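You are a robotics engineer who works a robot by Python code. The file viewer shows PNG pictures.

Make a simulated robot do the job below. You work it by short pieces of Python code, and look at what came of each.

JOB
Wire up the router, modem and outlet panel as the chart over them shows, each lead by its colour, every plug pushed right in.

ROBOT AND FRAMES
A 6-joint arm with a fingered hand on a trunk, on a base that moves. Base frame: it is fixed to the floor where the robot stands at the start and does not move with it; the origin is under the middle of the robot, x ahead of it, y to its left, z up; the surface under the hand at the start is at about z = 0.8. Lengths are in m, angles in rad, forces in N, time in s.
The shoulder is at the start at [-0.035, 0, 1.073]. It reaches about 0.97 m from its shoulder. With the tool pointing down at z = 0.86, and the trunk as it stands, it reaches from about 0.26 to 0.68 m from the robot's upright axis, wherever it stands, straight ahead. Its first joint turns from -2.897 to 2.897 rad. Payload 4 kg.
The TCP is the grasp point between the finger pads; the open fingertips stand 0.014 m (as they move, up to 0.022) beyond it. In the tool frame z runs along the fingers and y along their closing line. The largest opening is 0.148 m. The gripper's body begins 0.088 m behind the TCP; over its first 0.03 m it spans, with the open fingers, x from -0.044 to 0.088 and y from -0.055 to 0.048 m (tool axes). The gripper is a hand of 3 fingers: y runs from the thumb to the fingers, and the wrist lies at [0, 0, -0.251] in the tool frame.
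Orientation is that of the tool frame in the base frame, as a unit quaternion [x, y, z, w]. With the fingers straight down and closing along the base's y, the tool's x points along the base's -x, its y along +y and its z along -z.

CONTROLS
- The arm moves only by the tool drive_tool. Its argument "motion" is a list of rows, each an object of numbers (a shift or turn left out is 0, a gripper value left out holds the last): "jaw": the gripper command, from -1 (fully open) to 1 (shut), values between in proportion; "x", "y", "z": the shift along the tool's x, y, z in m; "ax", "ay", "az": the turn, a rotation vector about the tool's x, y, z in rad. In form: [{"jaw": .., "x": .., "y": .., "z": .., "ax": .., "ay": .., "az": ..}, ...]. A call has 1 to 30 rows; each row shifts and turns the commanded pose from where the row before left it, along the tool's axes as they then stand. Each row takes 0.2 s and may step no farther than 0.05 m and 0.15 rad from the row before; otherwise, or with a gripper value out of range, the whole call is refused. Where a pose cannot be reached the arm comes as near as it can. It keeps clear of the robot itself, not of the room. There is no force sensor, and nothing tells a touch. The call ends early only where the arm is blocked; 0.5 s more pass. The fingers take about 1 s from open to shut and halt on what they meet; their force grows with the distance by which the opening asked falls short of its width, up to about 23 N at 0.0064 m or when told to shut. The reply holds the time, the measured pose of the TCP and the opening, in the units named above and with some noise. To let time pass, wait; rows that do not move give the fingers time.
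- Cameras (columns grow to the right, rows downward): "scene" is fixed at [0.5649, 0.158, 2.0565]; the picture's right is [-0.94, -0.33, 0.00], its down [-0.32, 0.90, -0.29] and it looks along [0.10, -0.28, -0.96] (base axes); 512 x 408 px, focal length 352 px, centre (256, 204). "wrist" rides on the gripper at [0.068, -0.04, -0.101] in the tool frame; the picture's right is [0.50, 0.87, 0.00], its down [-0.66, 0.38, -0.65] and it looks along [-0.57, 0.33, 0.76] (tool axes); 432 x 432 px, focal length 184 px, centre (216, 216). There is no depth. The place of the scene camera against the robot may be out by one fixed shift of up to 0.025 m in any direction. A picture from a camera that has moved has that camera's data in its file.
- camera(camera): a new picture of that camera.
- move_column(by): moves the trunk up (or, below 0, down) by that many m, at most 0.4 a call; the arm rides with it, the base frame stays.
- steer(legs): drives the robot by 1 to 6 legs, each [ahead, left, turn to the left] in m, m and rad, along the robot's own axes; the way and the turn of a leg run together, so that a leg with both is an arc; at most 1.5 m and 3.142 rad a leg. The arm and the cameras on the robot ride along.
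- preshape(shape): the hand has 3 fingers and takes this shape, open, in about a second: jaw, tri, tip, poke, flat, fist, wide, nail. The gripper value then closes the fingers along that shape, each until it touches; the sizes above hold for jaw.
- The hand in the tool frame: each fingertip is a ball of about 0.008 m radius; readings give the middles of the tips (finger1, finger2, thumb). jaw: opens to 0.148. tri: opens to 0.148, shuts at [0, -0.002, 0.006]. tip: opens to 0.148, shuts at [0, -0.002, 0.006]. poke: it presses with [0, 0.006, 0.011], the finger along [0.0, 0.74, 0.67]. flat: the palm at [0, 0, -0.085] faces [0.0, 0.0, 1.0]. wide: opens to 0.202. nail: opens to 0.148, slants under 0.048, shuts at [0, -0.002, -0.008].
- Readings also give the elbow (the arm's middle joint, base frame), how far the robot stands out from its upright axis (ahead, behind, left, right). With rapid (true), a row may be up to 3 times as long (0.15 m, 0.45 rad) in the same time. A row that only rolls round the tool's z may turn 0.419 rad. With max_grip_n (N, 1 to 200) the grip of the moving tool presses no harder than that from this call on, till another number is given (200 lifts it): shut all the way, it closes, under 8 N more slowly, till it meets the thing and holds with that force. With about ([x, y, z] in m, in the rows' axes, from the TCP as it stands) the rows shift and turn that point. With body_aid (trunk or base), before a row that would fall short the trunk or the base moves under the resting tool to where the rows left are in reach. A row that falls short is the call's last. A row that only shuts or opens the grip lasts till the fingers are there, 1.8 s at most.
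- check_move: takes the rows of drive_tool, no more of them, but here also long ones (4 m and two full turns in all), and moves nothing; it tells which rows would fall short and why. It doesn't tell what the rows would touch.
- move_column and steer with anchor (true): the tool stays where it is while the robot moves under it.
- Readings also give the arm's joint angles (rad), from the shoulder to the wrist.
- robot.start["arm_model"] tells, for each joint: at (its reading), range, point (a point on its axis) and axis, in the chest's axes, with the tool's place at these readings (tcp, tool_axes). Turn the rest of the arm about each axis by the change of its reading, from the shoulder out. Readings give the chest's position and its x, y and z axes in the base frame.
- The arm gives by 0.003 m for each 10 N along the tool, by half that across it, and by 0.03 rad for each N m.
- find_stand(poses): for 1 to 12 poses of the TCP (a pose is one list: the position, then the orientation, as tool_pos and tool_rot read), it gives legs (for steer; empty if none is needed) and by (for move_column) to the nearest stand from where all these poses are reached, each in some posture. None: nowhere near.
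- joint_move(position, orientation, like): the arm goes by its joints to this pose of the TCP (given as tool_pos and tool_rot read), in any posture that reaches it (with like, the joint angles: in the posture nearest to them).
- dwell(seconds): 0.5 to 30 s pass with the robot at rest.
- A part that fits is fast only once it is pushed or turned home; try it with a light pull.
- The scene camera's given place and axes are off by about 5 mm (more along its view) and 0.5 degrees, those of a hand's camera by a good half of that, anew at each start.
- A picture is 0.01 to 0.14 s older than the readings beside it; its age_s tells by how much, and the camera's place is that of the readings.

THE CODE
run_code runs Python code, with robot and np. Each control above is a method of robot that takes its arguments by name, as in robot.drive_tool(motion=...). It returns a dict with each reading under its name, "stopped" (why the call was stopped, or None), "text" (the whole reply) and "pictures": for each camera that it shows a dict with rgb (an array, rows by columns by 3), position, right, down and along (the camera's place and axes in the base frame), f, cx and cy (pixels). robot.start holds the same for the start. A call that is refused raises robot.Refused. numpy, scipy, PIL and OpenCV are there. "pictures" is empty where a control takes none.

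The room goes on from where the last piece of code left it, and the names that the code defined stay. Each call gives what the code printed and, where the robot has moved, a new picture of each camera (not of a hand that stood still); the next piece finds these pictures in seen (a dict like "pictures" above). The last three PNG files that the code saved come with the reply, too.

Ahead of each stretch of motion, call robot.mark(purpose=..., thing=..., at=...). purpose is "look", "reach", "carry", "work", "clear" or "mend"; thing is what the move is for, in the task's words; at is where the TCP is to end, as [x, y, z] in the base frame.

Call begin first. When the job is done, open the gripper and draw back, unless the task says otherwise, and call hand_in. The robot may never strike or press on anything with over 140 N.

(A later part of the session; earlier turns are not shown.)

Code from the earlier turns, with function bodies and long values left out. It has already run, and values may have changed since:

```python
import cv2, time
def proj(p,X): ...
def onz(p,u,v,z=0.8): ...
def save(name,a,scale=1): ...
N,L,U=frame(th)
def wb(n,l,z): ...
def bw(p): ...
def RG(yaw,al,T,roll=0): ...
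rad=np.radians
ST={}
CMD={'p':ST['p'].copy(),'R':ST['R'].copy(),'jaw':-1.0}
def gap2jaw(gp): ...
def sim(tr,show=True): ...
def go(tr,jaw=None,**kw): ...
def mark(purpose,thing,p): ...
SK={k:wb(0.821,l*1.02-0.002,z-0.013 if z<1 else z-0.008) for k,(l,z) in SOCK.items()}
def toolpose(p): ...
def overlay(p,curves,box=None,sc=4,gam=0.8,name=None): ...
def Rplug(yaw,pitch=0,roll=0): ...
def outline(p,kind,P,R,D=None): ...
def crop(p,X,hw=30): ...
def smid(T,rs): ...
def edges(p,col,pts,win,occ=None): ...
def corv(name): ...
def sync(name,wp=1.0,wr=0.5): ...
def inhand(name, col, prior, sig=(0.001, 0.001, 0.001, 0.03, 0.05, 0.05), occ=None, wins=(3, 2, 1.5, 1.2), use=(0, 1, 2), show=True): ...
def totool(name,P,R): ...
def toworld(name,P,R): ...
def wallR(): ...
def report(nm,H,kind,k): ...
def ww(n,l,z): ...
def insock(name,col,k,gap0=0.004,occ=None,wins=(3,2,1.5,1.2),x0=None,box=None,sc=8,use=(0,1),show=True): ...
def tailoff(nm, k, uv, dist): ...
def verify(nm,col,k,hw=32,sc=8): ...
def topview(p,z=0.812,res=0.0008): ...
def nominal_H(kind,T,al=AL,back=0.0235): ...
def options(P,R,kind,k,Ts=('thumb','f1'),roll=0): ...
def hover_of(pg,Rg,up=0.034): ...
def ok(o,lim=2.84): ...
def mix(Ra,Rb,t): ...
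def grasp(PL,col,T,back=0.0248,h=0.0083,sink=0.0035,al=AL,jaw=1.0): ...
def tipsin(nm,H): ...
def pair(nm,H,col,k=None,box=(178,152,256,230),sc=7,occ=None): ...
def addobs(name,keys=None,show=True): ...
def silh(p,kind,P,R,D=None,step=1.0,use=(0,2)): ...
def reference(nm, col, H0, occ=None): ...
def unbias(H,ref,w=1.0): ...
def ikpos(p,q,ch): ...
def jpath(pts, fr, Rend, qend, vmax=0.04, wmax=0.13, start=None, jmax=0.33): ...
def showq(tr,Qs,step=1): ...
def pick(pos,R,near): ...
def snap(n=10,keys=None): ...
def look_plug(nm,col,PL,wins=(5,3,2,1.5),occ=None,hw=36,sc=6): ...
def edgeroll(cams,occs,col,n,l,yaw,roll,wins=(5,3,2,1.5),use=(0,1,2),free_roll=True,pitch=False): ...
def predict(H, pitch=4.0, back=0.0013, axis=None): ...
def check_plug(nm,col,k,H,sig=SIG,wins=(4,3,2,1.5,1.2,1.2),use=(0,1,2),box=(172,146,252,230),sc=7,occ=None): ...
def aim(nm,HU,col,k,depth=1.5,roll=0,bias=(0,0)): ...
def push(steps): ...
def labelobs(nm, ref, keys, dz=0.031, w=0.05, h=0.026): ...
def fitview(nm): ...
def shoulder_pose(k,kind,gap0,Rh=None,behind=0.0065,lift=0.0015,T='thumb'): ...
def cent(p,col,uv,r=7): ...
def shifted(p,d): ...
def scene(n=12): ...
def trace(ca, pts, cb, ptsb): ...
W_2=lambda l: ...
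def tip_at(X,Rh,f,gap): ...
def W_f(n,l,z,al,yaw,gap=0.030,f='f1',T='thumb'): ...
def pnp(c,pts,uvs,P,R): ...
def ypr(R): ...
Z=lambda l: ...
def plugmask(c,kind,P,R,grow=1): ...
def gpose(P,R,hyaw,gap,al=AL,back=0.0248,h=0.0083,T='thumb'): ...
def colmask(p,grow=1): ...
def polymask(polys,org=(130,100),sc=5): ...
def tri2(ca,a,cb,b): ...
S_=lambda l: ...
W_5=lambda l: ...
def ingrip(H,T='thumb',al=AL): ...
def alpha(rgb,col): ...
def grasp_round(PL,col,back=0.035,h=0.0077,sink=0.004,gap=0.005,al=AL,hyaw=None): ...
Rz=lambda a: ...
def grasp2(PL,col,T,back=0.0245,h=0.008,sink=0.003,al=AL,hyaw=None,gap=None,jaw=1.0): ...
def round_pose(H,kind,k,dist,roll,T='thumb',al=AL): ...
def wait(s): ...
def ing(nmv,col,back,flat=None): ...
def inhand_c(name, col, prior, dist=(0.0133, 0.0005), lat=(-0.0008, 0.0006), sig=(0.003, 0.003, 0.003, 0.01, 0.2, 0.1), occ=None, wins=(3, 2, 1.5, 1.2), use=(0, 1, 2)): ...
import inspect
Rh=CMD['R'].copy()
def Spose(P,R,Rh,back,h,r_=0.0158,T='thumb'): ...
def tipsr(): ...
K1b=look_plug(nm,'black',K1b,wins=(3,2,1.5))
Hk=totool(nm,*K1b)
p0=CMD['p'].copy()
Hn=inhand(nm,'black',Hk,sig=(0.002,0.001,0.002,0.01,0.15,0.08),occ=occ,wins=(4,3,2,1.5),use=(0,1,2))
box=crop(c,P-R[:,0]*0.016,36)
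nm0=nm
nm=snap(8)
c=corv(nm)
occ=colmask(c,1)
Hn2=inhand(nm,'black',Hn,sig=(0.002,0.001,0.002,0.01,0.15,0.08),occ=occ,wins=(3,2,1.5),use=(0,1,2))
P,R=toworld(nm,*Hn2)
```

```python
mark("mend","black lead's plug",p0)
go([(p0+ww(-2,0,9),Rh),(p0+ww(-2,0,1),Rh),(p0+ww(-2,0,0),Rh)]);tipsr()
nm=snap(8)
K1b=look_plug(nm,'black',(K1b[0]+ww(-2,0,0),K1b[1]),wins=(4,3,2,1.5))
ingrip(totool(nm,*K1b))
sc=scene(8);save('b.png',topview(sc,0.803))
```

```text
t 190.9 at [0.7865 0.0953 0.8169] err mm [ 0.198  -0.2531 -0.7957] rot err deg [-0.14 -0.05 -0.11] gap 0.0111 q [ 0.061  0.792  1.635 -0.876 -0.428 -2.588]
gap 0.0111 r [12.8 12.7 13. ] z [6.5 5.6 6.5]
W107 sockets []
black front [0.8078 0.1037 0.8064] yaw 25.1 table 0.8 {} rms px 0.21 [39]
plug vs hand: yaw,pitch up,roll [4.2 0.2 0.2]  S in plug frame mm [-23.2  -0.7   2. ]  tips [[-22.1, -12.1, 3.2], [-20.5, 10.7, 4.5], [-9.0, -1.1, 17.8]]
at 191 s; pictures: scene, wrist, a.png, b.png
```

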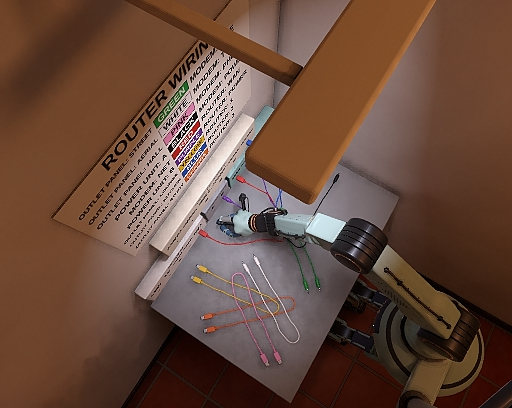

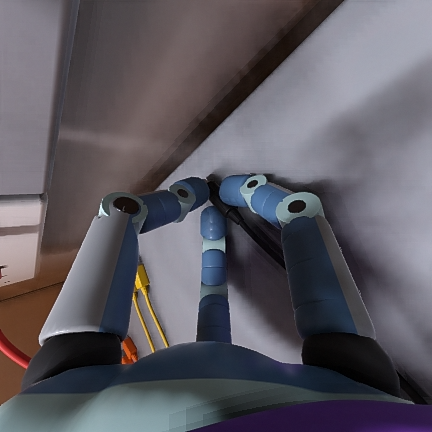

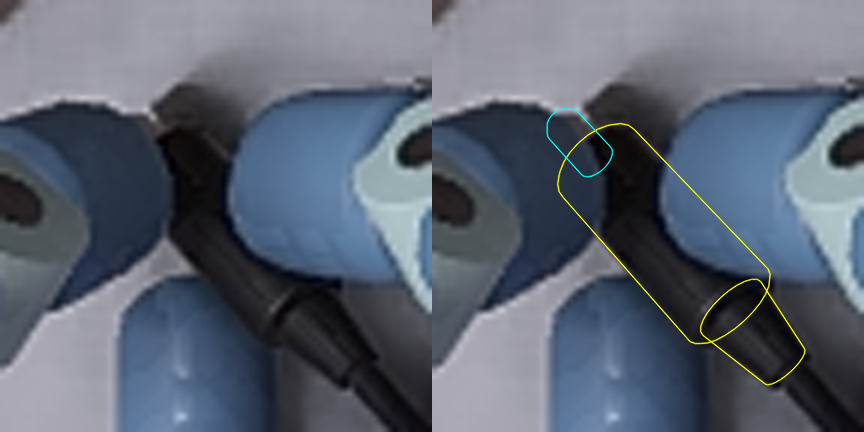

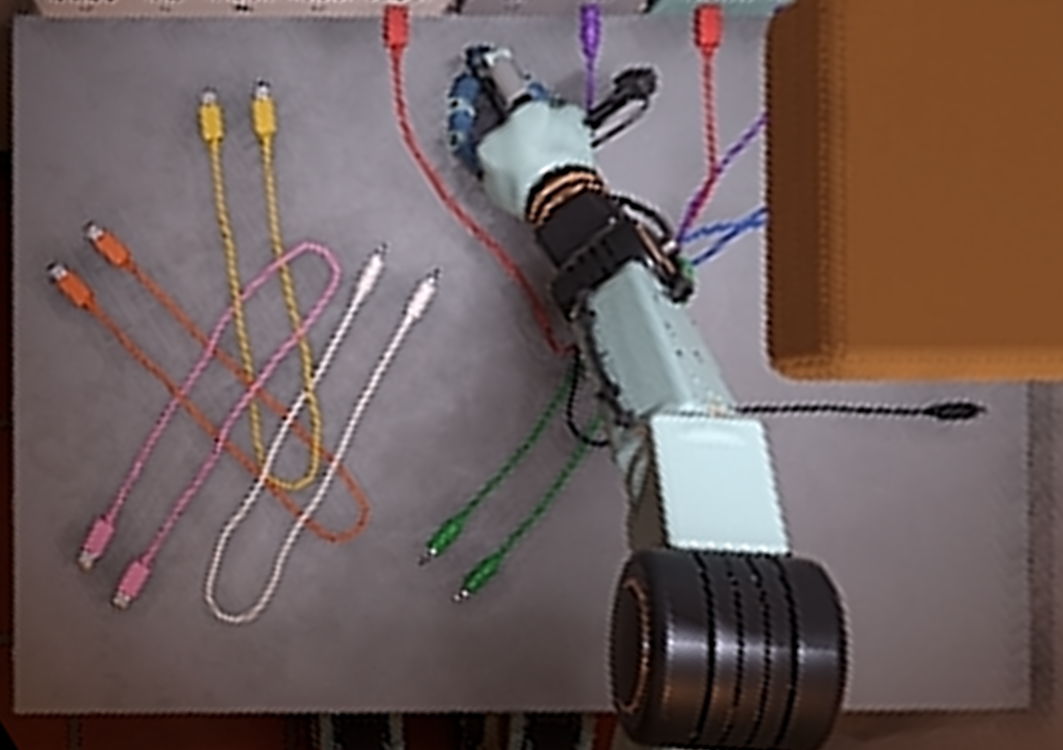

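```python
def redpts(c,box=None,thr=45):
    a=c['rgb'].astype(float);m=(a[...,0]-np.maximum(a[...,1],a[...,2])>thr)&(a[...,0]>1.9*a[...,1])
    return m
ims=[]
for k in ['W82','W81','W99','W98','W70']:
    ims.append(overlay(corv(k),[],(0,0,432,432),1))
save('a.png',np.vstack([np.hstack(ims[:3]),np.hstack(ims[3:]+[ims[0]*0])]))
save('b.png',overlay(sc,[],(200,170,330,300),7))
```

```text
at 191 s; pictures: a.png, b.png
```

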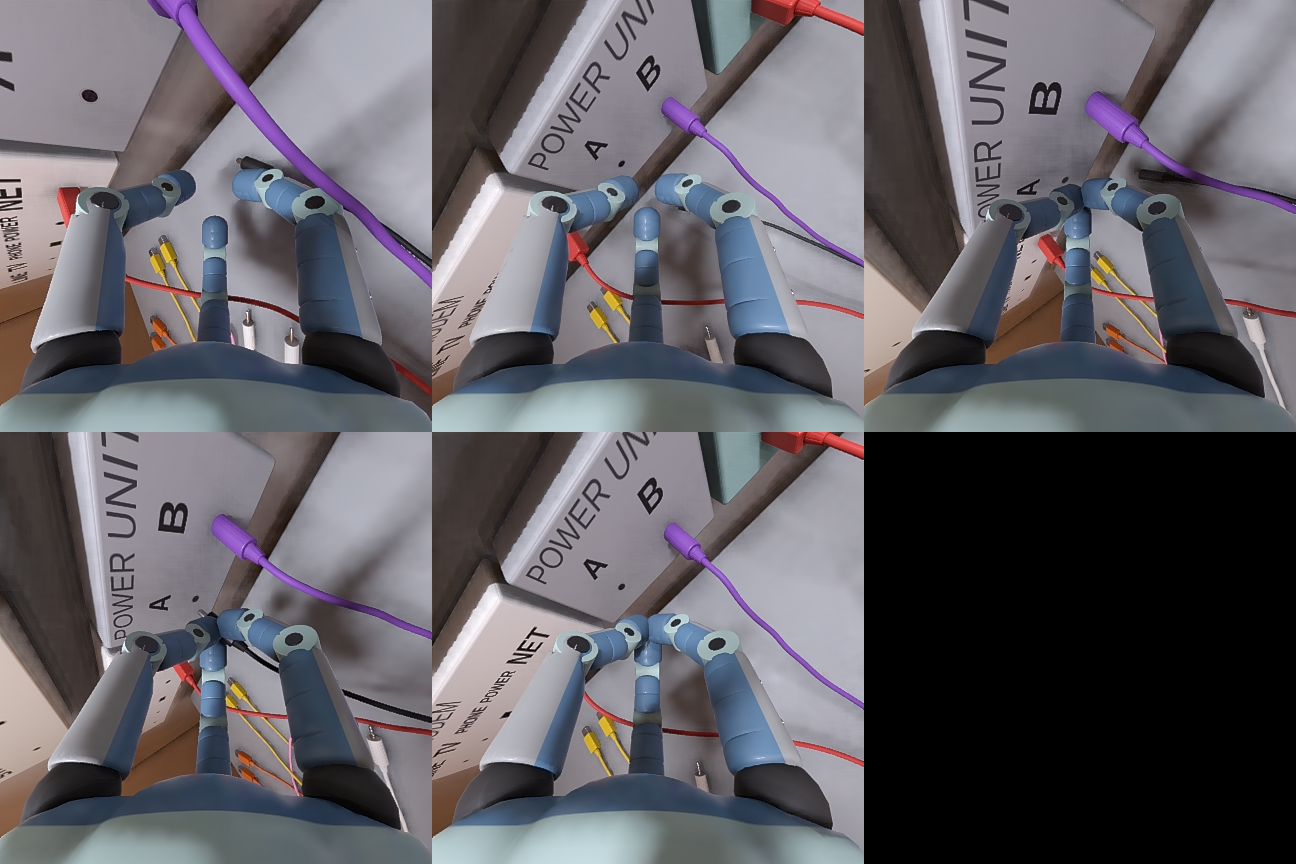

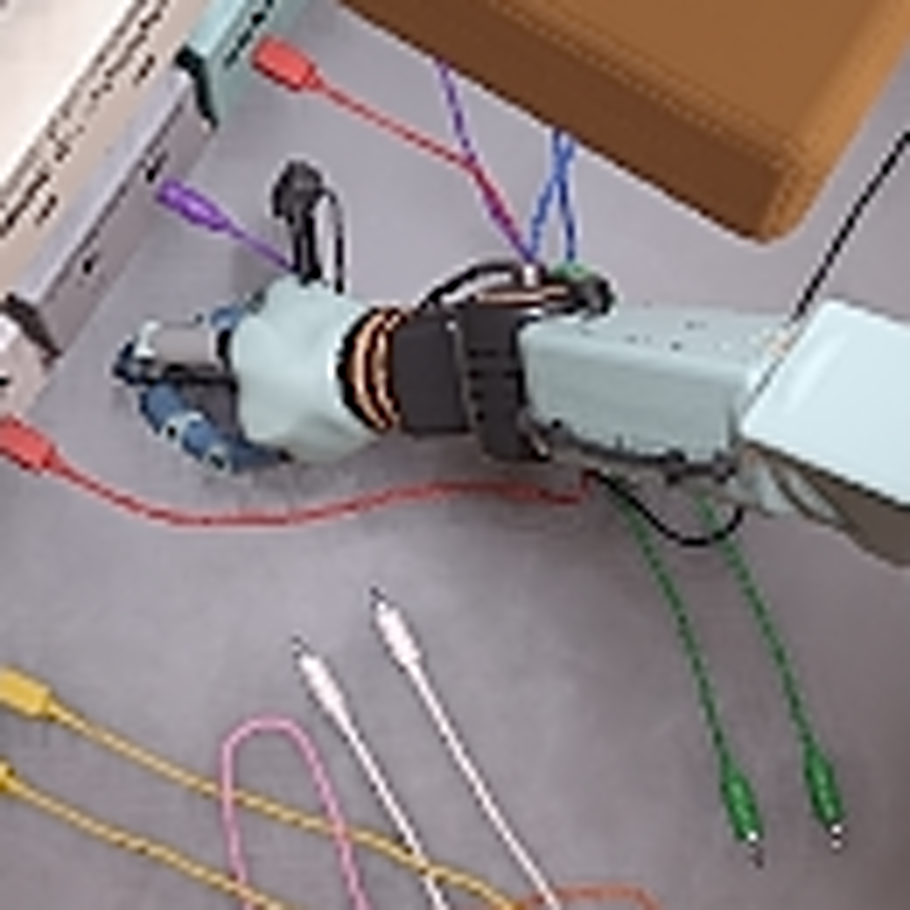

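```python
def colpts(c,test):
    a=c['rgb'].astype(float);m=test(a);v,u=np.nonzero(m);return np.c_[u+0.5,v+0.5]
isred=lambda a:(a[...,0]>1.8*a[...,1])&(a[...,0]>1.8*a[...,2])&(a[...,0]>70)&(np.abs(a[...,1]-a[...,2])<18)
spts=[(100,487),(180,520),(260,520),(320,512),(380,500),(430,490),(480,488),(520,495),(560,497)]
from scipy.spatial import cKDTree
for k in ['W99','W98','W81','W82']:
    c=corv(k);B=colpts(c,isred);B=B[B[:,1]>270];T_=cKDTree(B)
    print(k)
    for x,y in spts:
        uv=(200+x/7,170+y/7);zs=np.linspace(0.795,0.93,271);X=np.array([onz(sc,*uv,z) for z in zs]);d=T_.query(proj(c,X))[0]
        i=np.nonzero(d<0.8)[0]
        if len(i): print('  ',bw(X[i].mean(0)).round(4),'span mm',round((zs[i].max()-zs[i].min())*1000,1))
```

```text
W99
   [0.721  0.1636 0.9003] span mm 4.5
   [0.6852 0.1466 0.9258] span mm 0.5
   [0.6509 0.0971 0.852 ] span mm 5.0
W98
   [0.7208 0.1638 0.9015] span mm 6.0
   [0.651  0.097  0.8512] span mm 4.5
   [0.6333 0.0781 0.8434] span mm 4.5
W81
   [0.7572 0.1732 0.9243] span mm 5.5
   [0.6347 0.0755 0.8282] span mm 7.5
   [0.6147 0.0588 0.8163] span mm 10.5
   [0.5963 0.0486 0.8035] span mm 10.0
W82
   [0.7221 0.1629 0.894 ] span mm 6.0
   [0.6142 0.0602 0.8235] span mm 4.0
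at 191 s; pictures: none, as the robot has not moved
```

```python
sync(nm)
def SP(n,l,z,yaw,al=50,roll=0,r_=0.0135,T='thumb'):
    Rh=RG(rad(yaw),rad(al),T,rad(roll));return wb(n,l,z)-Rh@smid(T,r_),Rh
S0=bw(CMD['p']+CMD['R']@smid('thumb',0.0135));print('S now',S0, 'B',bw(SK['B']),'A',bw(SK['A']), 'wall yaw',ypr(wallR()))
nB,lB,zB=bw(SK['B'])
tr=[SP(S0[0],S0[1],0.8080,21),SP(S0[0],S0[1],0.8080,21),SP(0.785,0.097,0.825,19),SP(0.780,0.103,0.862,14,51),SP(0.777,0.104,0.905,11,53),SP(0.776,0.092,0.943,11,56),
    SP(0.778,0.058,0.956,12,59),SP(0.781,lB,0.953,12,60),SP(0.782,lB-0.001,0.942,12,60),SP(0.782,lB-0.001,zB+0.0090,12,60)]
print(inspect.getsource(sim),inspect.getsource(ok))
res=sim(tr,True);print(ok(res))
```

```text
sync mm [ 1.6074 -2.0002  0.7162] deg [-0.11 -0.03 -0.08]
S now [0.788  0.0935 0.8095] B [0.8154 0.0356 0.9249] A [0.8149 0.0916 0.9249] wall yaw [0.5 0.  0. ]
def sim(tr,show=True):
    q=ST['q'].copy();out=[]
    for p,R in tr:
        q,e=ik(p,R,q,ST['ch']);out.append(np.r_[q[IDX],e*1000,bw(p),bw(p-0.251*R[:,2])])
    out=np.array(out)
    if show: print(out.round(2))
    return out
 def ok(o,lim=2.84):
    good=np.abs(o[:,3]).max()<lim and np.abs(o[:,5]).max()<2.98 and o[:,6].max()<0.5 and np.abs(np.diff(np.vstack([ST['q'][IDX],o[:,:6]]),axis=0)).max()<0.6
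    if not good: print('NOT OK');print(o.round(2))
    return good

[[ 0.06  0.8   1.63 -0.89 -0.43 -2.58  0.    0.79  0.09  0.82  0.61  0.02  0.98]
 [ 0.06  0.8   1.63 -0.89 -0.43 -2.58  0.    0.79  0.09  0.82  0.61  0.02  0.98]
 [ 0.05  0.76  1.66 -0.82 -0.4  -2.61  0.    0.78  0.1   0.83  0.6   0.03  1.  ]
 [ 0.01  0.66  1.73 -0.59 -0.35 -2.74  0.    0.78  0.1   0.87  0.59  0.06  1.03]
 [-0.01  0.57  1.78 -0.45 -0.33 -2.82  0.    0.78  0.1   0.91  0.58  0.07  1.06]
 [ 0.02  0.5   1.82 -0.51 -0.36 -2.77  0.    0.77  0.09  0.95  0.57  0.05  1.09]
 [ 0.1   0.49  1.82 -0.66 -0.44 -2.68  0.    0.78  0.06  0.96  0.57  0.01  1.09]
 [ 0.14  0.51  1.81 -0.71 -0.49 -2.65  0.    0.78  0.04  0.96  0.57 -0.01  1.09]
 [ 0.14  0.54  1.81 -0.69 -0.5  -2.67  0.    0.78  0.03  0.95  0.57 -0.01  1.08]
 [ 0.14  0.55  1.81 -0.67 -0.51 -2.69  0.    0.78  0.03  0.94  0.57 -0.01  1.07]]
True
at 191 s; pictures: none, as the robot has not moved
```

```python
mark("mend","black lead's plug",tr[-1][0])
go(tr);tipsr()
nm=snap(6)
c=corv(nm);save('b.png',c['rgb'],2)
save('a.png',overlay(c,[],(165,140,275,250),8,gam=0.6))
```

```text
t 193.3 at [0.7772 0.0359 0.9437] err mm [-3.1908  1.6117  1.0423] rot err deg [0.2  0.02 0.08] gap 0.0105 q [ 0.141  0.548  1.817 -0.672 -0.517 -2.691]
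gap 0.0105 r [12.  12.7 13. ] z [5.5 5.6 6.5]
W108 sockets []
at 193 s; pictures: scene, wrist, b.png, a.png
```

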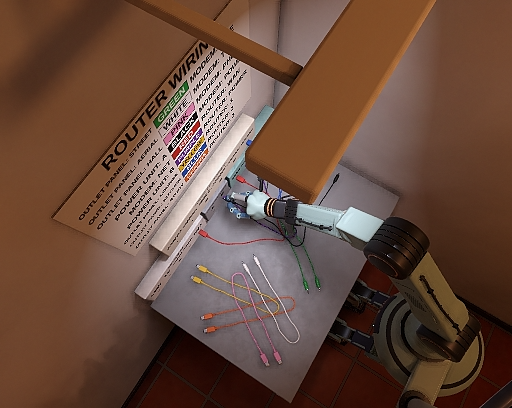

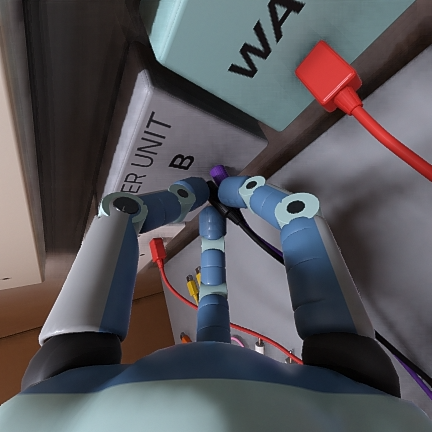

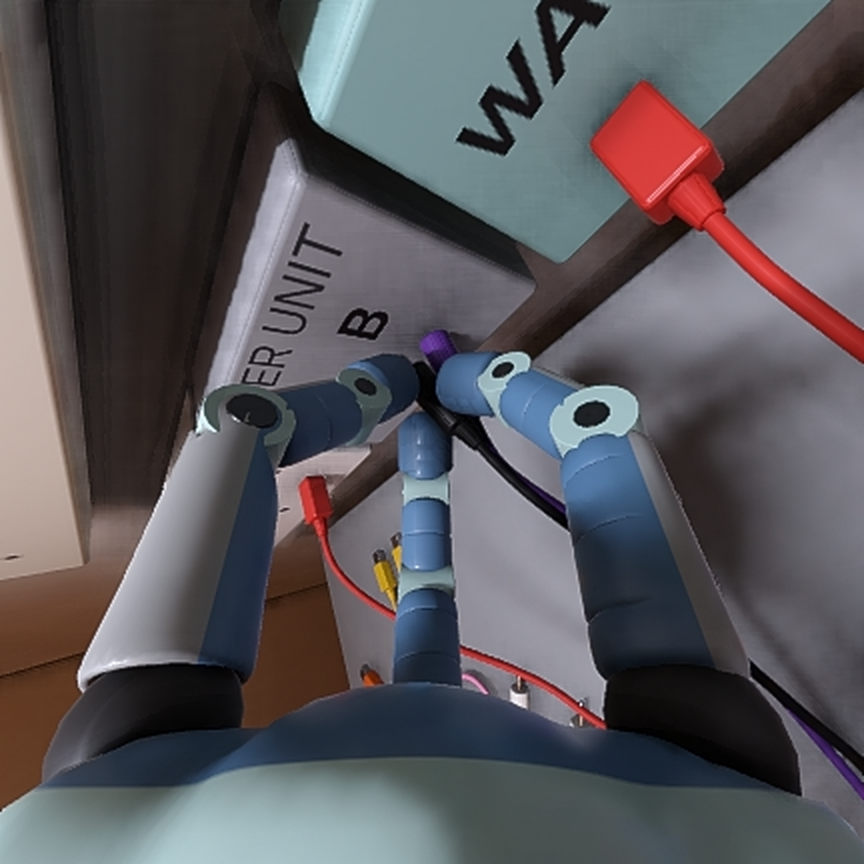

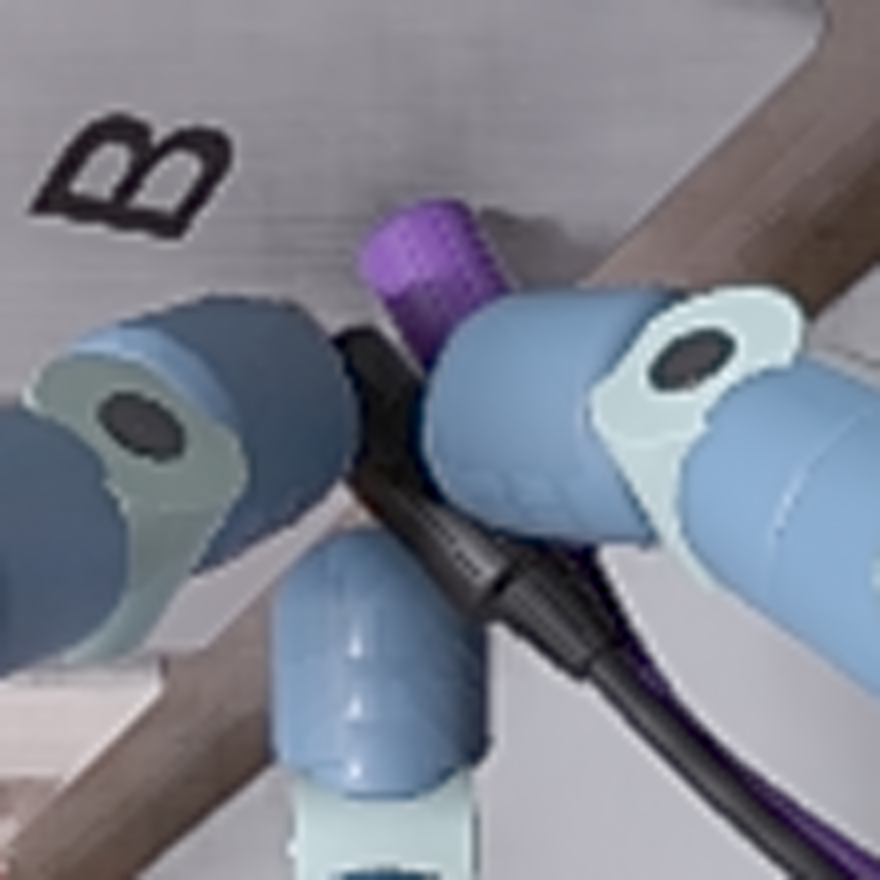

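```python
a_=c['rgb'].astype(float)
pm=((a_[...,2]>a_[...,1]*1.35)&(a_[...,0]>a_[...,1]*1.15)&(a_[...,2]>35)).astype(np.uint8)
occ=(colmask(c,1).astype(np.uint8)|cv2.dilate(pm,np.ones((3,3),np.uint8))).astype(colmask(c,1).dtype)
Hn3=inhand_c(nm,'black',Hn2,dist=(0.0124,0.0006),lat=(0,0.0006),occ=occ,wins=(4,3,2,1.5))
ingrip(Hn3,al=rad(60))
P,R=toworld(nm,*Hn3);print(bw(P),ypr(R),'axis at S',bw(P-R[:,0]*0.023), 'S',bw(toolpose(c['raw'])[0]+toolpose(c['raw'])[1]@smid('thumb',0.0125)))
box=(180,155,260,235)
save('a.png',np.hstack([overlay(c,[],box,7,gam=0.6),overlay(c,outline(c,'dc',P,R)+[(p_,(0,255,0)) for p_,_ in outline(c,'dc',SK['B'],wallR())],box,7,gam=0.6)]))
```

```text
rms px 0.24 contact res [-1.2 -0.7] 53
plug vs hand: yaw,pitch up,roll [ 1.9 16.4  0. ]  S in plug frame mm [-22.4  -0.7   0.9]  tips [[-20.6, -11.7, 3.4], [-19.9, 10.8, 3.1], [-6.5, -0.5, 15.0]]
[0.8006 0.04   0.938 ] [13.8 16.4  0.3] axis at S [0.7792 0.0347 0.9315] S [0.7807 0.0343 0.9342]
at 193 s; pictures: a.png
```

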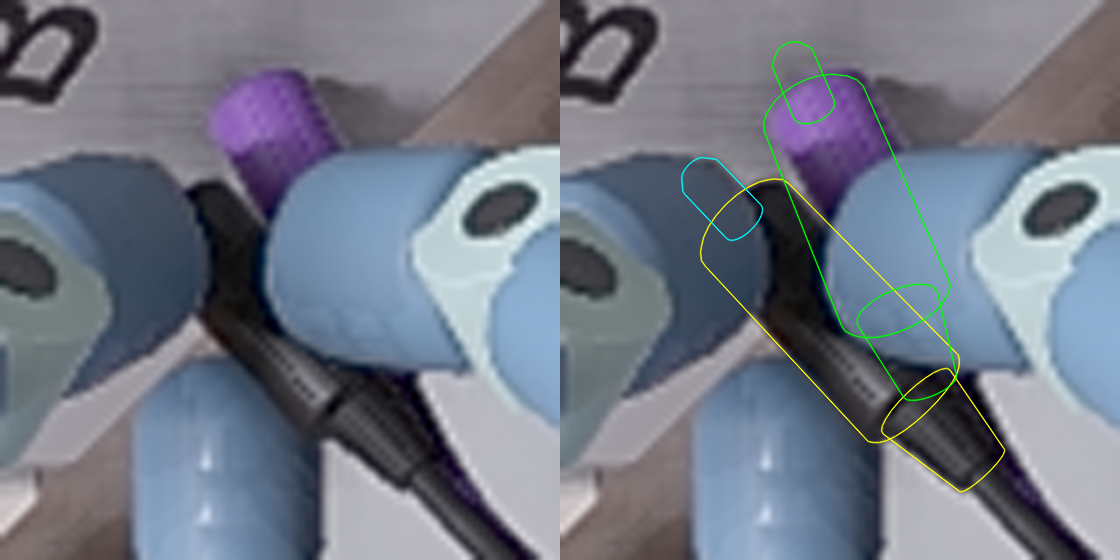

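```python
p0=CMD['p'].copy();Rh=CMD['R'].copy()
mark("mend","black lead's plug",p0+ww(3.5,0,-4.5))
go([(p0+ww(2.5,0,-1),Rh),(p0+ww(3.5,0,-3),Rh),(p0+ww(3.5,0,-4.5),Rh)]);tipsr()
nm=snap(6)
def occ_p(c):
    a_=c['rgb'].astype(float)
    pm=((a_[...,2]>a_[...,1]*1.35)&(a_[...,0]>a_[...,1]*1.15)&(a_[...,2]>35)).astype(np.uint8)
    o=colmask(c,1);return (o.astype(np.uint8)|cv2.dilate(pm,np.ones((3,3),np.uint8))).astype(o.dtype)
c=corv(nm);occ=occ_p(c)
Hn4=inhand_c(nm,'black',Hn3,dist=(0.0124,0.0006),lat=(0,0.0006),occ=occ,wins=(4,3,2,1.5))
ingrip(Hn4,al=rad(60))
P,R=toworld(nm,*Hn4);print(bw(P),ypr(R),'axis at S',bw(P-R[:,0]*0.023), 'S',bw(toolpose(c['raw'])[0]+toolpose(c['raw'])[1]@smid('thumb',0.0125)))
save('a.png',np.hstack([overlay(c,[],box,7,gam=0.6),overlay(c,outline(c,'dc',P,R)+[(p_,(0,255,0)) for p_,_ in outline(c,'dc',SK['B'],wallR())],box,7,gam=0.6)]))
```

```text
t 194.5 at [0.7797 0.0356 0.9411] err mm [-4.1503  1.2417  2.9423] rot err deg [0.2  0.02 0.08] gap 0.0105 q [ 0.14   0.559  1.806 -0.667 -0.517 -2.695]
gap 0.0105 r [12.3 12.5 13. ] z [4.8 5.8 6.5]
W109 sockets []
rms px 0.19 contact res [-1.5 -0.6] 44
plug vs hand: yaw,pitch up,roll [ 2.4 12.9 -0.1]  S in plug frame mm [-22.2  -0.7  -0. ]  tips [[-21.6, -11.6, 2.7], [-19.3, 10.9, 2.6], [-7.2, -0.5, 15.1]]
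[0.8021 0.0417 0.935 ] [14.3 13.   0.3] axis at S [0.7804 0.0362 0.9299] S [0.7823 0.0359 0.9318]
at 194 s; pictures: scene, wrist, a.png
```

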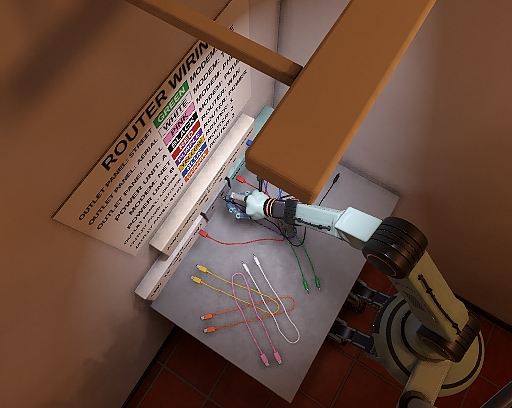

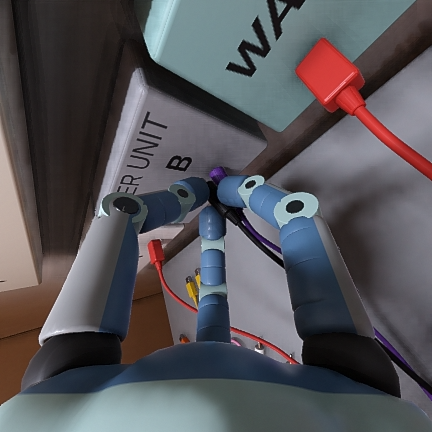

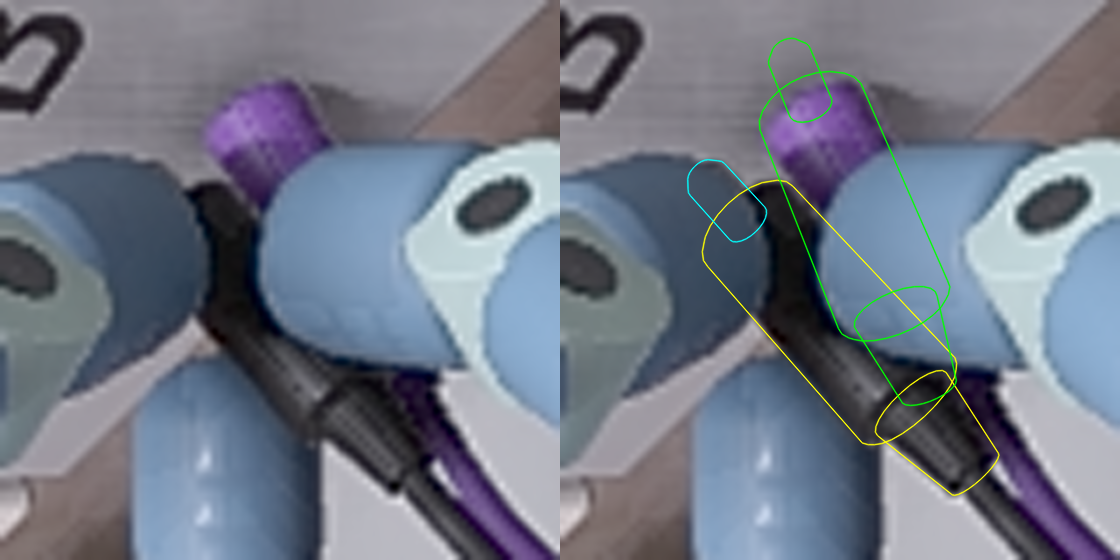

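```python
p0=CMD['p'].copy()
go([(p0+ww(0,0,1.5),Rh),(p0+ww(0,0,2.5),Rh),(p0+ww(0,0,2.5),Rh)],jaw=gap2jaw(0.016),max_grip_n=2);tipsr()
nm=snap(6)
c=corv(nm);occ=occ_p(c)
S_t=smid('thumb',0.0125);Hp=(Hn4[0]+Hn4[1][:,2]*0.004,Hn4[1])
Hn5=inhand(nm,'black',Hp,sig=(0.003,0.001,0.003,0.01,0.15,0.08),occ=occ,wins=(5,4,3,2,1.5))
ingrip(Hn5,al=rad(60))
P,R=toworld(nm,*Hn5);print(bw(P),ypr(R),'axis at S',bw(P-R[:,0]*0.023), 'S',bw(toolpose(c['raw'])[0]+toolpose(c['raw'])[1]@smid('thumb',0.0158)))
save('a.png',np.hstack([overlay(c,[],box,7,gam=0.6),overlay(c,outline(c,'dc',P,R)+[(p_,(0,255,0)) for p_,_ in outline(c,'dc',SK['B'],wallR())],box,7,gam=0.6)]))
```

```text
t 195.6 at [0.7826 0.0357 0.9417] err mm [-1.3093  1.3794  1.0423] rot err deg [0.2  0.02 0.08] gap 0.0173 q [ 0.14   0.557  1.805 -0.67  -0.513 -2.69 ]
gap 0.0173 r [16.1 13.3 15.7] z [4.8 3.7 6.1]
W110 sockets []
in hand: shift mm [-0.25 -0.1  -2.62] roll,pitchdown,yaw deg [ 0.  17.3  5.3] n 51 rms px 0.31
plug vs hand: yaw,pitch up,roll [ 7.7 -4.4 -0.5]  S in plug frame mm [-21.5  -0.4  -1.9]  tips [[-24.4, -13.7, -2.1], [-21.9, 10.3, -0.7], [-11.0, -1.8, 19.5]]
[0.8031 0.0423 0.9317] [19.7 -4.3 -0.4] axis at S [0.7815 0.0346 0.9334] S [0.783  0.0347 0.9317]
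at 196 s; pictures: scene, wrist, a.png
```

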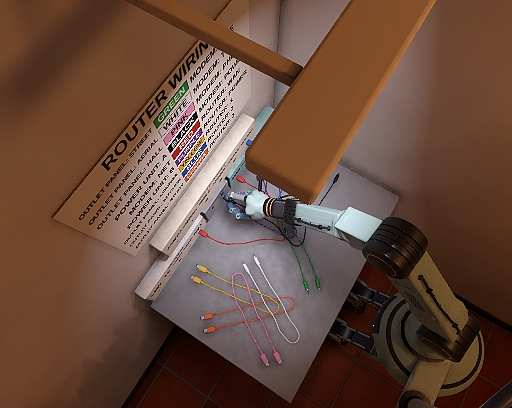

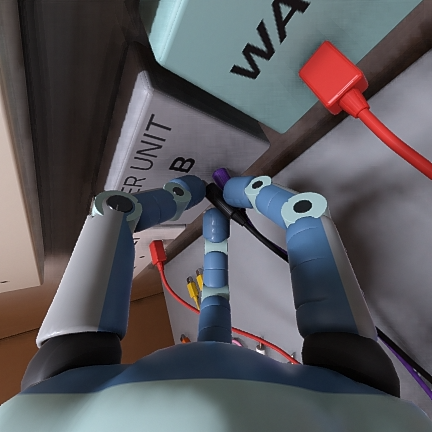

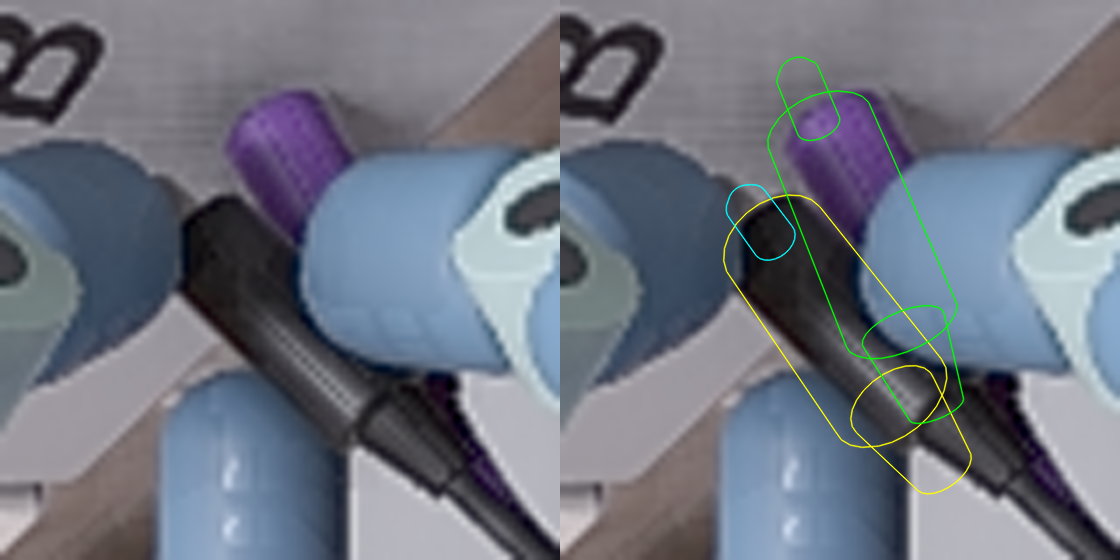

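```python
Hn5=inhand(nm,'black',Hn4,sig=(0.003,0.0015,0.003,0.01,0.12,0.06),occ=occ,wins=(4,3,2,1.5))
ingrip(Hn5,al=rad(60))
P,R=toworld(nm,*Hn5);pt,Rt=toolpose(c['raw']);print(bw(P),ypr(R),'axis at S',bw(P-R[:,0]*0.023), 'tips',[bw(pt+Rt@np.array(t)).round(4) for t in ST['tips']])
balls=[]
def ballring(c,X,r_):
    d=X-c['position'];d/=np.linalg.norm(d);a=np.cross(d,U);a/=np.linalg.norm(a);b=np.cross(d,a);t=np.linspace(0,2*np.pi,40)
    return X+r_*(np.outer(np.cos(t),a)+np.outer(np.sin(t),b))
balls=[(ballring(c,pt+Rt@np.array(t),0.008),(255,128,0)) for t in ST['tips']]
save('a.png',np.hstack([overlay(c,[],box,7,gam=0.6),overlay(c,outline(c,'dc',P,R)+balls,box,7,gam=0.6)]))
```

```text
in hand: shift mm [-2.29 -0.64 -2.04] roll,pitchdown,yaw deg [-0.  -5.1  1.8] n 60 rms px 0.21
plug vs hand: yaw,pitch up,roll [ 4.3 18.  -0.6]  S in plug frame mm [-19.7  -0.    2. ]  tips [[-21.7, -13.5, 2.6], [-20.3, 10.7, 3.5], [-1.7, -0.7, 17.8]]
[0.8015 0.0401 0.9356] [16.4 18.1 -0.5] axis at S [0.7805 0.0339 0.9285] tips [array([0.7846, 0.0211, 0.9315]), array([0.779 , 0.0446, 0.9326]), array([0.7947, 0.0375, 0.952 ])]
at 196 s; pictures: a.png
```

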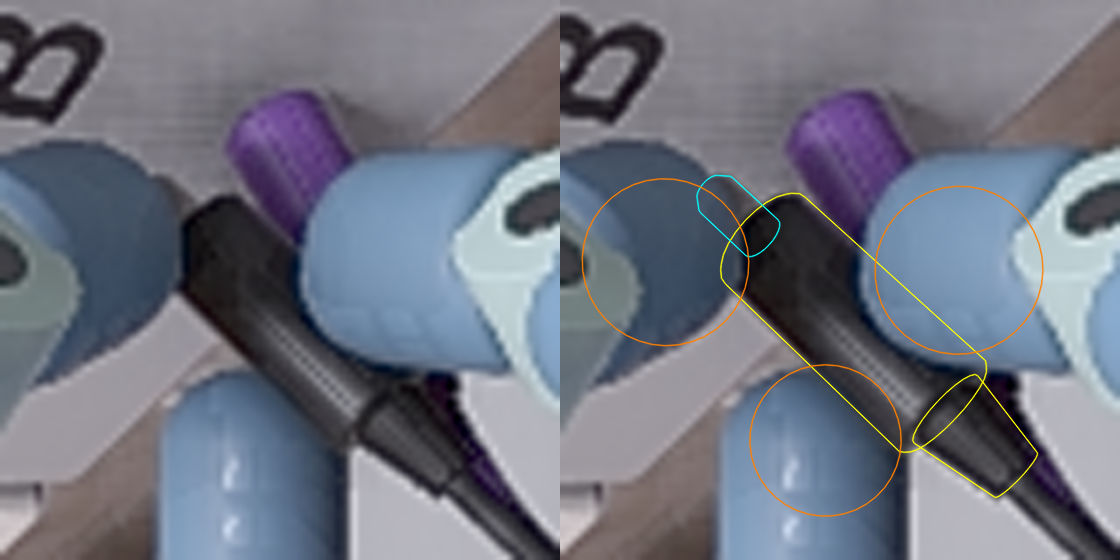

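```python
p0=CMD['p'].copy()
mark("mend","black lead's plug",p0+ww(0,0,-5.5))
go([(p0+ww(0,0,-2.5),Rh),(p0+ww(0,0,-5.5),Rh)]);tipsr()
nm=snap(6)
c=corv(nm);occ=occ_p(c)
Hn6=inhand_c(nm,'black',Hn5,dist=(0.0135,0.0008),lat=(0,0.0007),occ=occ,wins=(5,4,3,2,1.5))
ingrip(Hn6,al=rad(60))
P,R=toworld(nm,*Hn6);pt,Rt=toolpose(c['raw']);print(bw(P),ypr(R),'axis at S',bw(P-R[:,0]*0.021), 'tips',[bw(pt+Rt@np.array(t)).round(4) for t in ST['tips']])
save('a.png',np.hstack([overlay(c,[],box,7,gam=0.6),overlay(c,outline(c,'dc',P,R)+[(p_,(0,255,0)) for p_,_ in outline(c,'dc',SK['B'],wallR())],box,7,gam=0.6)]))
```

```text
t 196.5 at [0.7827 0.0354 0.9346] err mm [-1.1449  1.1093 -0.5577] rot err deg [ 0.14  0.12 -0.03] gap 0.0155 q [ 0.14   0.571  1.803 -0.658 -0.52  -2.705]
gap 0.0155 r [15.1 15.1 17. ] z [5.4 6.4 5.9]
W111 sockets []
rms px 0.38 contact res [-0.5 -0.6] 40
plug vs hand: yaw,pitch up,roll [ 7.9 13.9 -1.6]  S in plug frame mm [-21.    0.4  -5.7]  tips [[-23.5, -11.3, -6.0], [-21.4, 10.5, -8.5], [-3.4, -1.0, 12.4]]
[0.8    0.0408 0.9354] [19.9 13.9 -1.5] axis at S [0.7809 0.0339 0.9303] tips [array([0.7838, 0.0227, 0.9242]), array([0.779 , 0.0441, 0.9218]), array([0.7944, 0.038 , 0.9466])]
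at 197 s; pictures: scene, wrist, a.png
```

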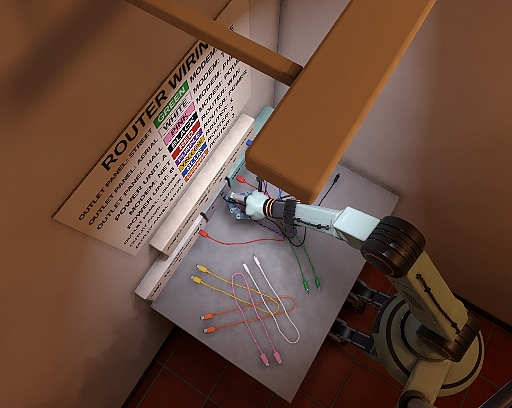

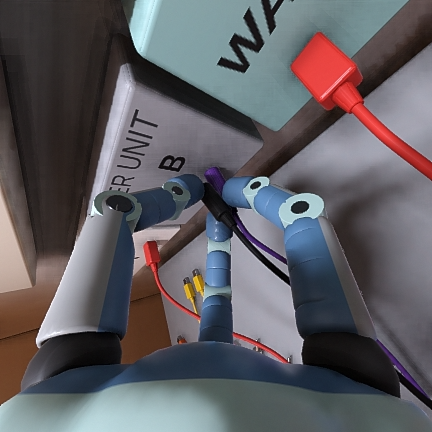

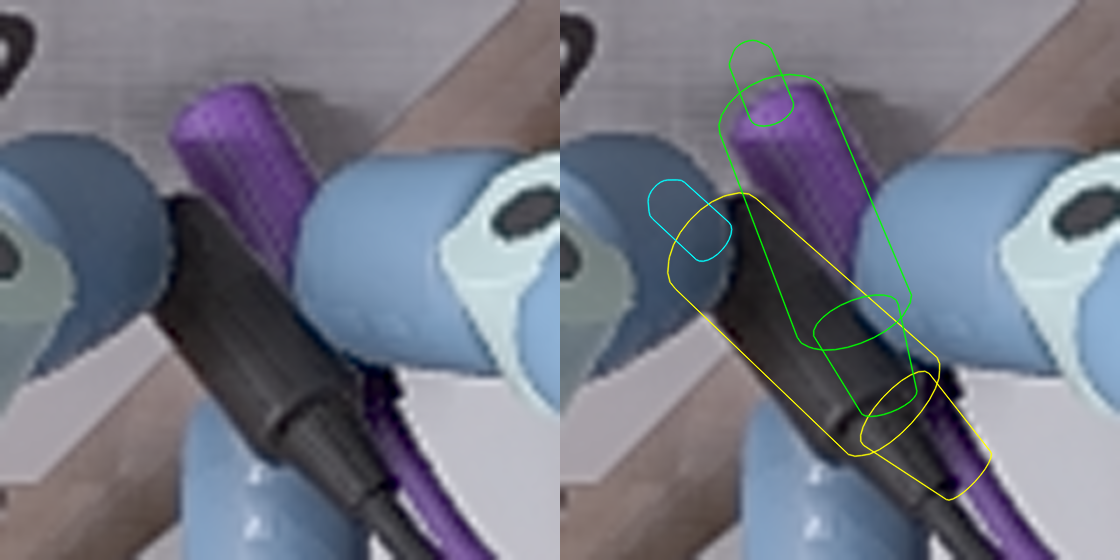

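```python
sync(nm)
S0=bw(CMD['p']+CMD['R']@smid('thumb',0.0135));print(S0)
nA,lA,zA=bw(SK['A'])
tr=[SP(S0[0],S0[1],S0[2]+0.002,12,60),SP(S0[0]-0.001,S0[1],S0[2]+0.008,12,60),SP(0.779,S0[1]+0.002,0.944,11,61,2),SP(0.775,0.058,0.948,7,63,7),SP(0.771,0.083,0.940,3,65,11),SP(0.770,lA,0.926,0,65,13),SP(0.770,lA,0.922,0,65,13)]
res=sim(tr,True)
if ok(res):
    mark("carry","black lead's plug to socket A",tr[-1][0])
    go(tr,jaw=gap2jaw(0.011),max_grip_n=5);tipsr()
    nm=snap(6);c=corv(nm);save('b.png',c['rgb'],2)
    save('a.png',overlay(c,[],(165,140,275,250),8,gam=0.6))
```

```text
sync mm [-2.674   0.0966 -0.3402] deg [0.12 0.1  0.01]
[0.7828 0.0348 0.9261]
[[ 0.14  0.57  1.81 -0.66 -0.52 -2.71  0.    0.78  0.03  0.94  0.57 -0.01  1.06]
 [ 0.14  0.55  1.81 -0.67 -0.51 -2.69  0.    0.78  0.03  0.94  0.57 -0.01  1.07]
 [ 0.14  0.53  1.83 -0.66 -0.53 -2.66  0.    0.78  0.04  0.95  0.56 -0.01  1.07]
 [ 0.09  0.52  1.88 -0.48 -0.57 -2.7   0.    0.77  0.06  0.96  0.55  0.02  1.07]
 [ 0.02  0.53  1.92 -0.25 -0.64 -2.79  0.    0.77  0.08  0.95  0.54  0.05  1.05]
 [-0.01  0.56  1.93 -0.13 -0.67 -2.83  0.    0.77  0.09  0.93  0.54  0.07  1.04]
 [-0.01  0.57  1.93 -0.13 -0.67 -2.83  0.    0.77  0.09  0.93  0.54  0.07  1.03]]
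t 198.6 at [0.7696 0.0917 0.9307] err mm [2.0482 2.1075 0.3509] rot err deg [0.03 0.06 0.19] gap 0.0142 q [-0.014  0.572  1.918 -0.134 -0.668 -2.826]
gap 0.0142 r [13.7 13.1 14.6] z [4.6 5.4 6. ]
W112 sockets ['STREET', 'AERIAL', 'PHONE', 'MPOWER', 'A']
view fit [-0.1  0.3  0.1 -0.4  0.1 -0.1  0.1 -0.4 -0.1 -0.2  0.6  0.1  0.2  0.1 -2.6  0.2]
at 199 s; pictures: scene, wrist, b.png, a.png
```

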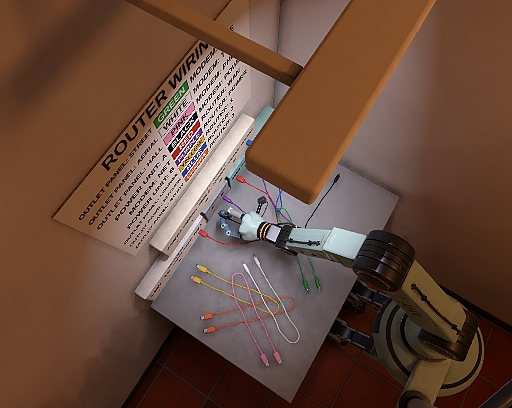

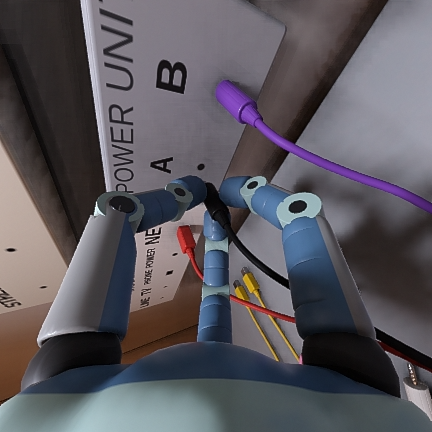

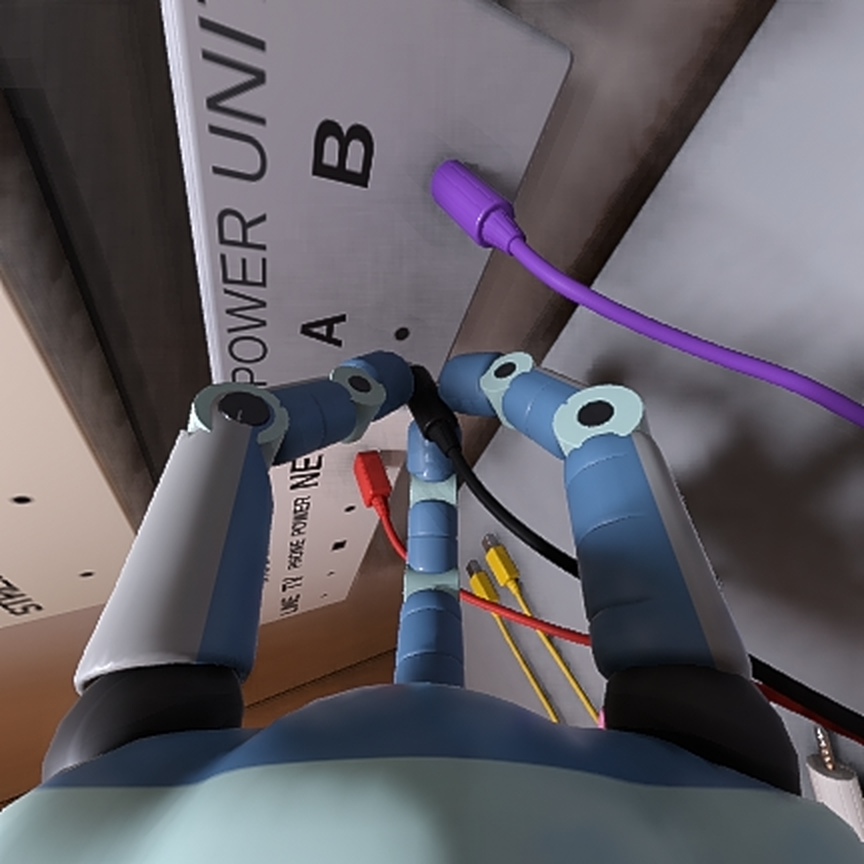

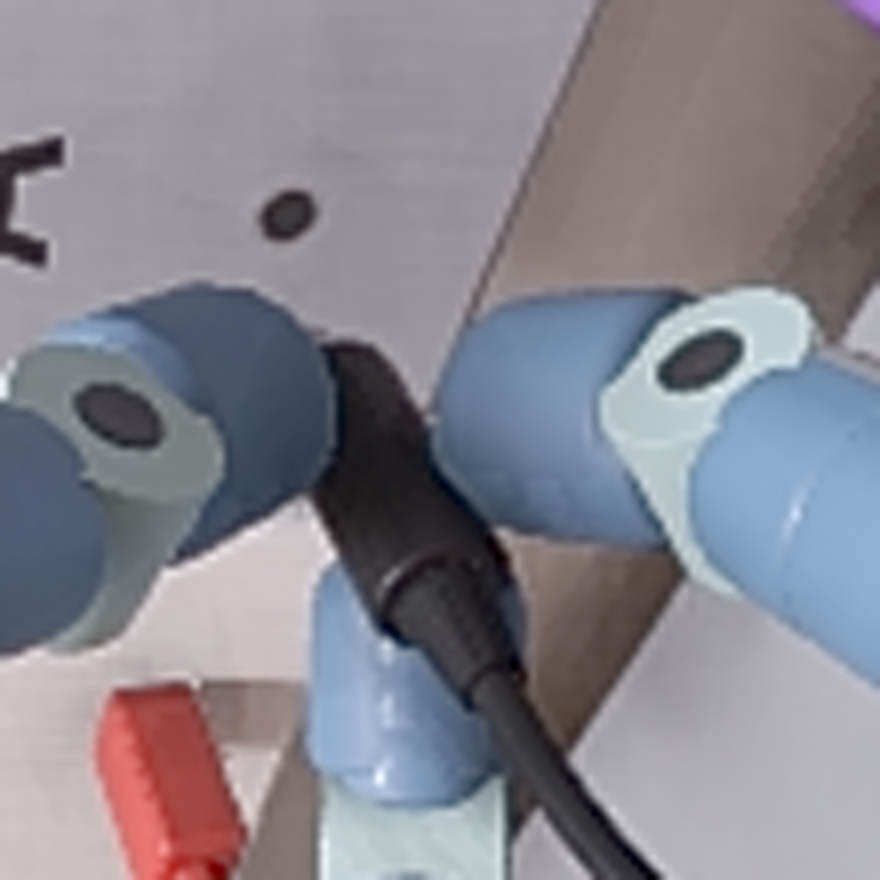

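```python
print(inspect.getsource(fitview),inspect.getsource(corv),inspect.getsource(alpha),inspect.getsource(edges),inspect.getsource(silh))
occ=colmask(c,1)
Rg0=RG(0,rad(65),'thumb');S_t=smid('thumb',0.0135)
Rp=Rg0.T@Rplug(0);Hp=(S_t+Rp@np.array([0.021,0,0.005]),Rp)
Hn7=inhand(nm,'black',Hp,sig=(0.003,0.001,0.002,0.01,0.15,0.12),occ=occ,wins=(5,4,3,2,1.5,1.2))
ingrip(Hn7,al=rad(65));report(nm,Hn7,'dc','A')
P,R=toworld(nm,*Hn7)
x,Pp,Rp_,im=insock(nm,'purple','B',gap0=0.0005)
save('a.png',np.hstack([overlay(c,[],box,7,gam=0.6),overlay(c,outline(c,'dc',P,R),box,7,gam=0.6)]));save('b.png',np.hstack([im,verify(nm,'purple','B')]))
```

```text
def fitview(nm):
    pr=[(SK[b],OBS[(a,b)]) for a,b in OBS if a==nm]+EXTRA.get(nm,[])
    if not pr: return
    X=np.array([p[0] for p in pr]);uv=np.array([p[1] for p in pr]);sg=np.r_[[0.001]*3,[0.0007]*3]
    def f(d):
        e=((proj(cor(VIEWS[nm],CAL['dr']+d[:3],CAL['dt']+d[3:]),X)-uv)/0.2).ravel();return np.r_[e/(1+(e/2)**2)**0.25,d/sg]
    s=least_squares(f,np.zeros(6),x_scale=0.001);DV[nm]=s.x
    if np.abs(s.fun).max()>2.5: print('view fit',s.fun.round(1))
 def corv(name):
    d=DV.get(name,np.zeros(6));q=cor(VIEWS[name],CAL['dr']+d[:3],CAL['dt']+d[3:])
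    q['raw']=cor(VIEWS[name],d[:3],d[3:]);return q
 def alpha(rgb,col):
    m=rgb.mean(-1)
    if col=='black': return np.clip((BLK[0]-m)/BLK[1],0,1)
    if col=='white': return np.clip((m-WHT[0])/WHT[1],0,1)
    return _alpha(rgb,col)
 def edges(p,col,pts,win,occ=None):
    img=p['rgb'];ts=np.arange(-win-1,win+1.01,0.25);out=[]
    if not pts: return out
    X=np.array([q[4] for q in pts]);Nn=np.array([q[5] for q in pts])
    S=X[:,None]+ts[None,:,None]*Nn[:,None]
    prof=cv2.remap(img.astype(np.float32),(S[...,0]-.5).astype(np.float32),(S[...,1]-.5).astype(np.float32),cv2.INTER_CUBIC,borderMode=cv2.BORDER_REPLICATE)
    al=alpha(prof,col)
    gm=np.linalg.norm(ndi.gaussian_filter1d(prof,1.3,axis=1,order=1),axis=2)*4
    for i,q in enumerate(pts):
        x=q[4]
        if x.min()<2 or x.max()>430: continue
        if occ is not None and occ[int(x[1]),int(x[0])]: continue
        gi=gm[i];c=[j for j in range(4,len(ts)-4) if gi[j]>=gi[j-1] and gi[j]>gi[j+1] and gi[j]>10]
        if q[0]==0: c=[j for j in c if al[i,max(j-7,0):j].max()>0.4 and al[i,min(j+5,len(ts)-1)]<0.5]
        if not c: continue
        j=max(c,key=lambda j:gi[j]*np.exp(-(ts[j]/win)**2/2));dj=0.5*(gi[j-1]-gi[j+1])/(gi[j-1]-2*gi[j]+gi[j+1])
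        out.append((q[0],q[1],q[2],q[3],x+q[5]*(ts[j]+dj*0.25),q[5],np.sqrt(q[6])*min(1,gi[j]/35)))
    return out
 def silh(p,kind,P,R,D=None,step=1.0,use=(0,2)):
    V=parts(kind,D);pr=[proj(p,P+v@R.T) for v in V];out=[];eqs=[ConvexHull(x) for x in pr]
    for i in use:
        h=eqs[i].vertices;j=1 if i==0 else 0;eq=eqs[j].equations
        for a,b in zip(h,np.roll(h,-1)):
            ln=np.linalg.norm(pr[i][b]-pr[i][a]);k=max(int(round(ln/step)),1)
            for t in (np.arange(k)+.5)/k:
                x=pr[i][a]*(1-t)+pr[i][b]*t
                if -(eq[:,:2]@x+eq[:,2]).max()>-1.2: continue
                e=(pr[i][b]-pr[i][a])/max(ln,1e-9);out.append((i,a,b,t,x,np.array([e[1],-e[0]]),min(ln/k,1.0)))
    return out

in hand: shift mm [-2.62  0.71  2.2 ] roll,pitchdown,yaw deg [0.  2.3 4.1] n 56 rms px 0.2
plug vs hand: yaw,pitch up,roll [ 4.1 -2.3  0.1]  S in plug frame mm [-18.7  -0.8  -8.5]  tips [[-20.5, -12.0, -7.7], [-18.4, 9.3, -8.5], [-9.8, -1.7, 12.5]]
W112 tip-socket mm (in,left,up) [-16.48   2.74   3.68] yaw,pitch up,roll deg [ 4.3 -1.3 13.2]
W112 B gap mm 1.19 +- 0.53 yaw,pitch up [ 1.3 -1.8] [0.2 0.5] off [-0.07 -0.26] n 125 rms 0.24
at 199 s; pictures: a.png, b.png
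```

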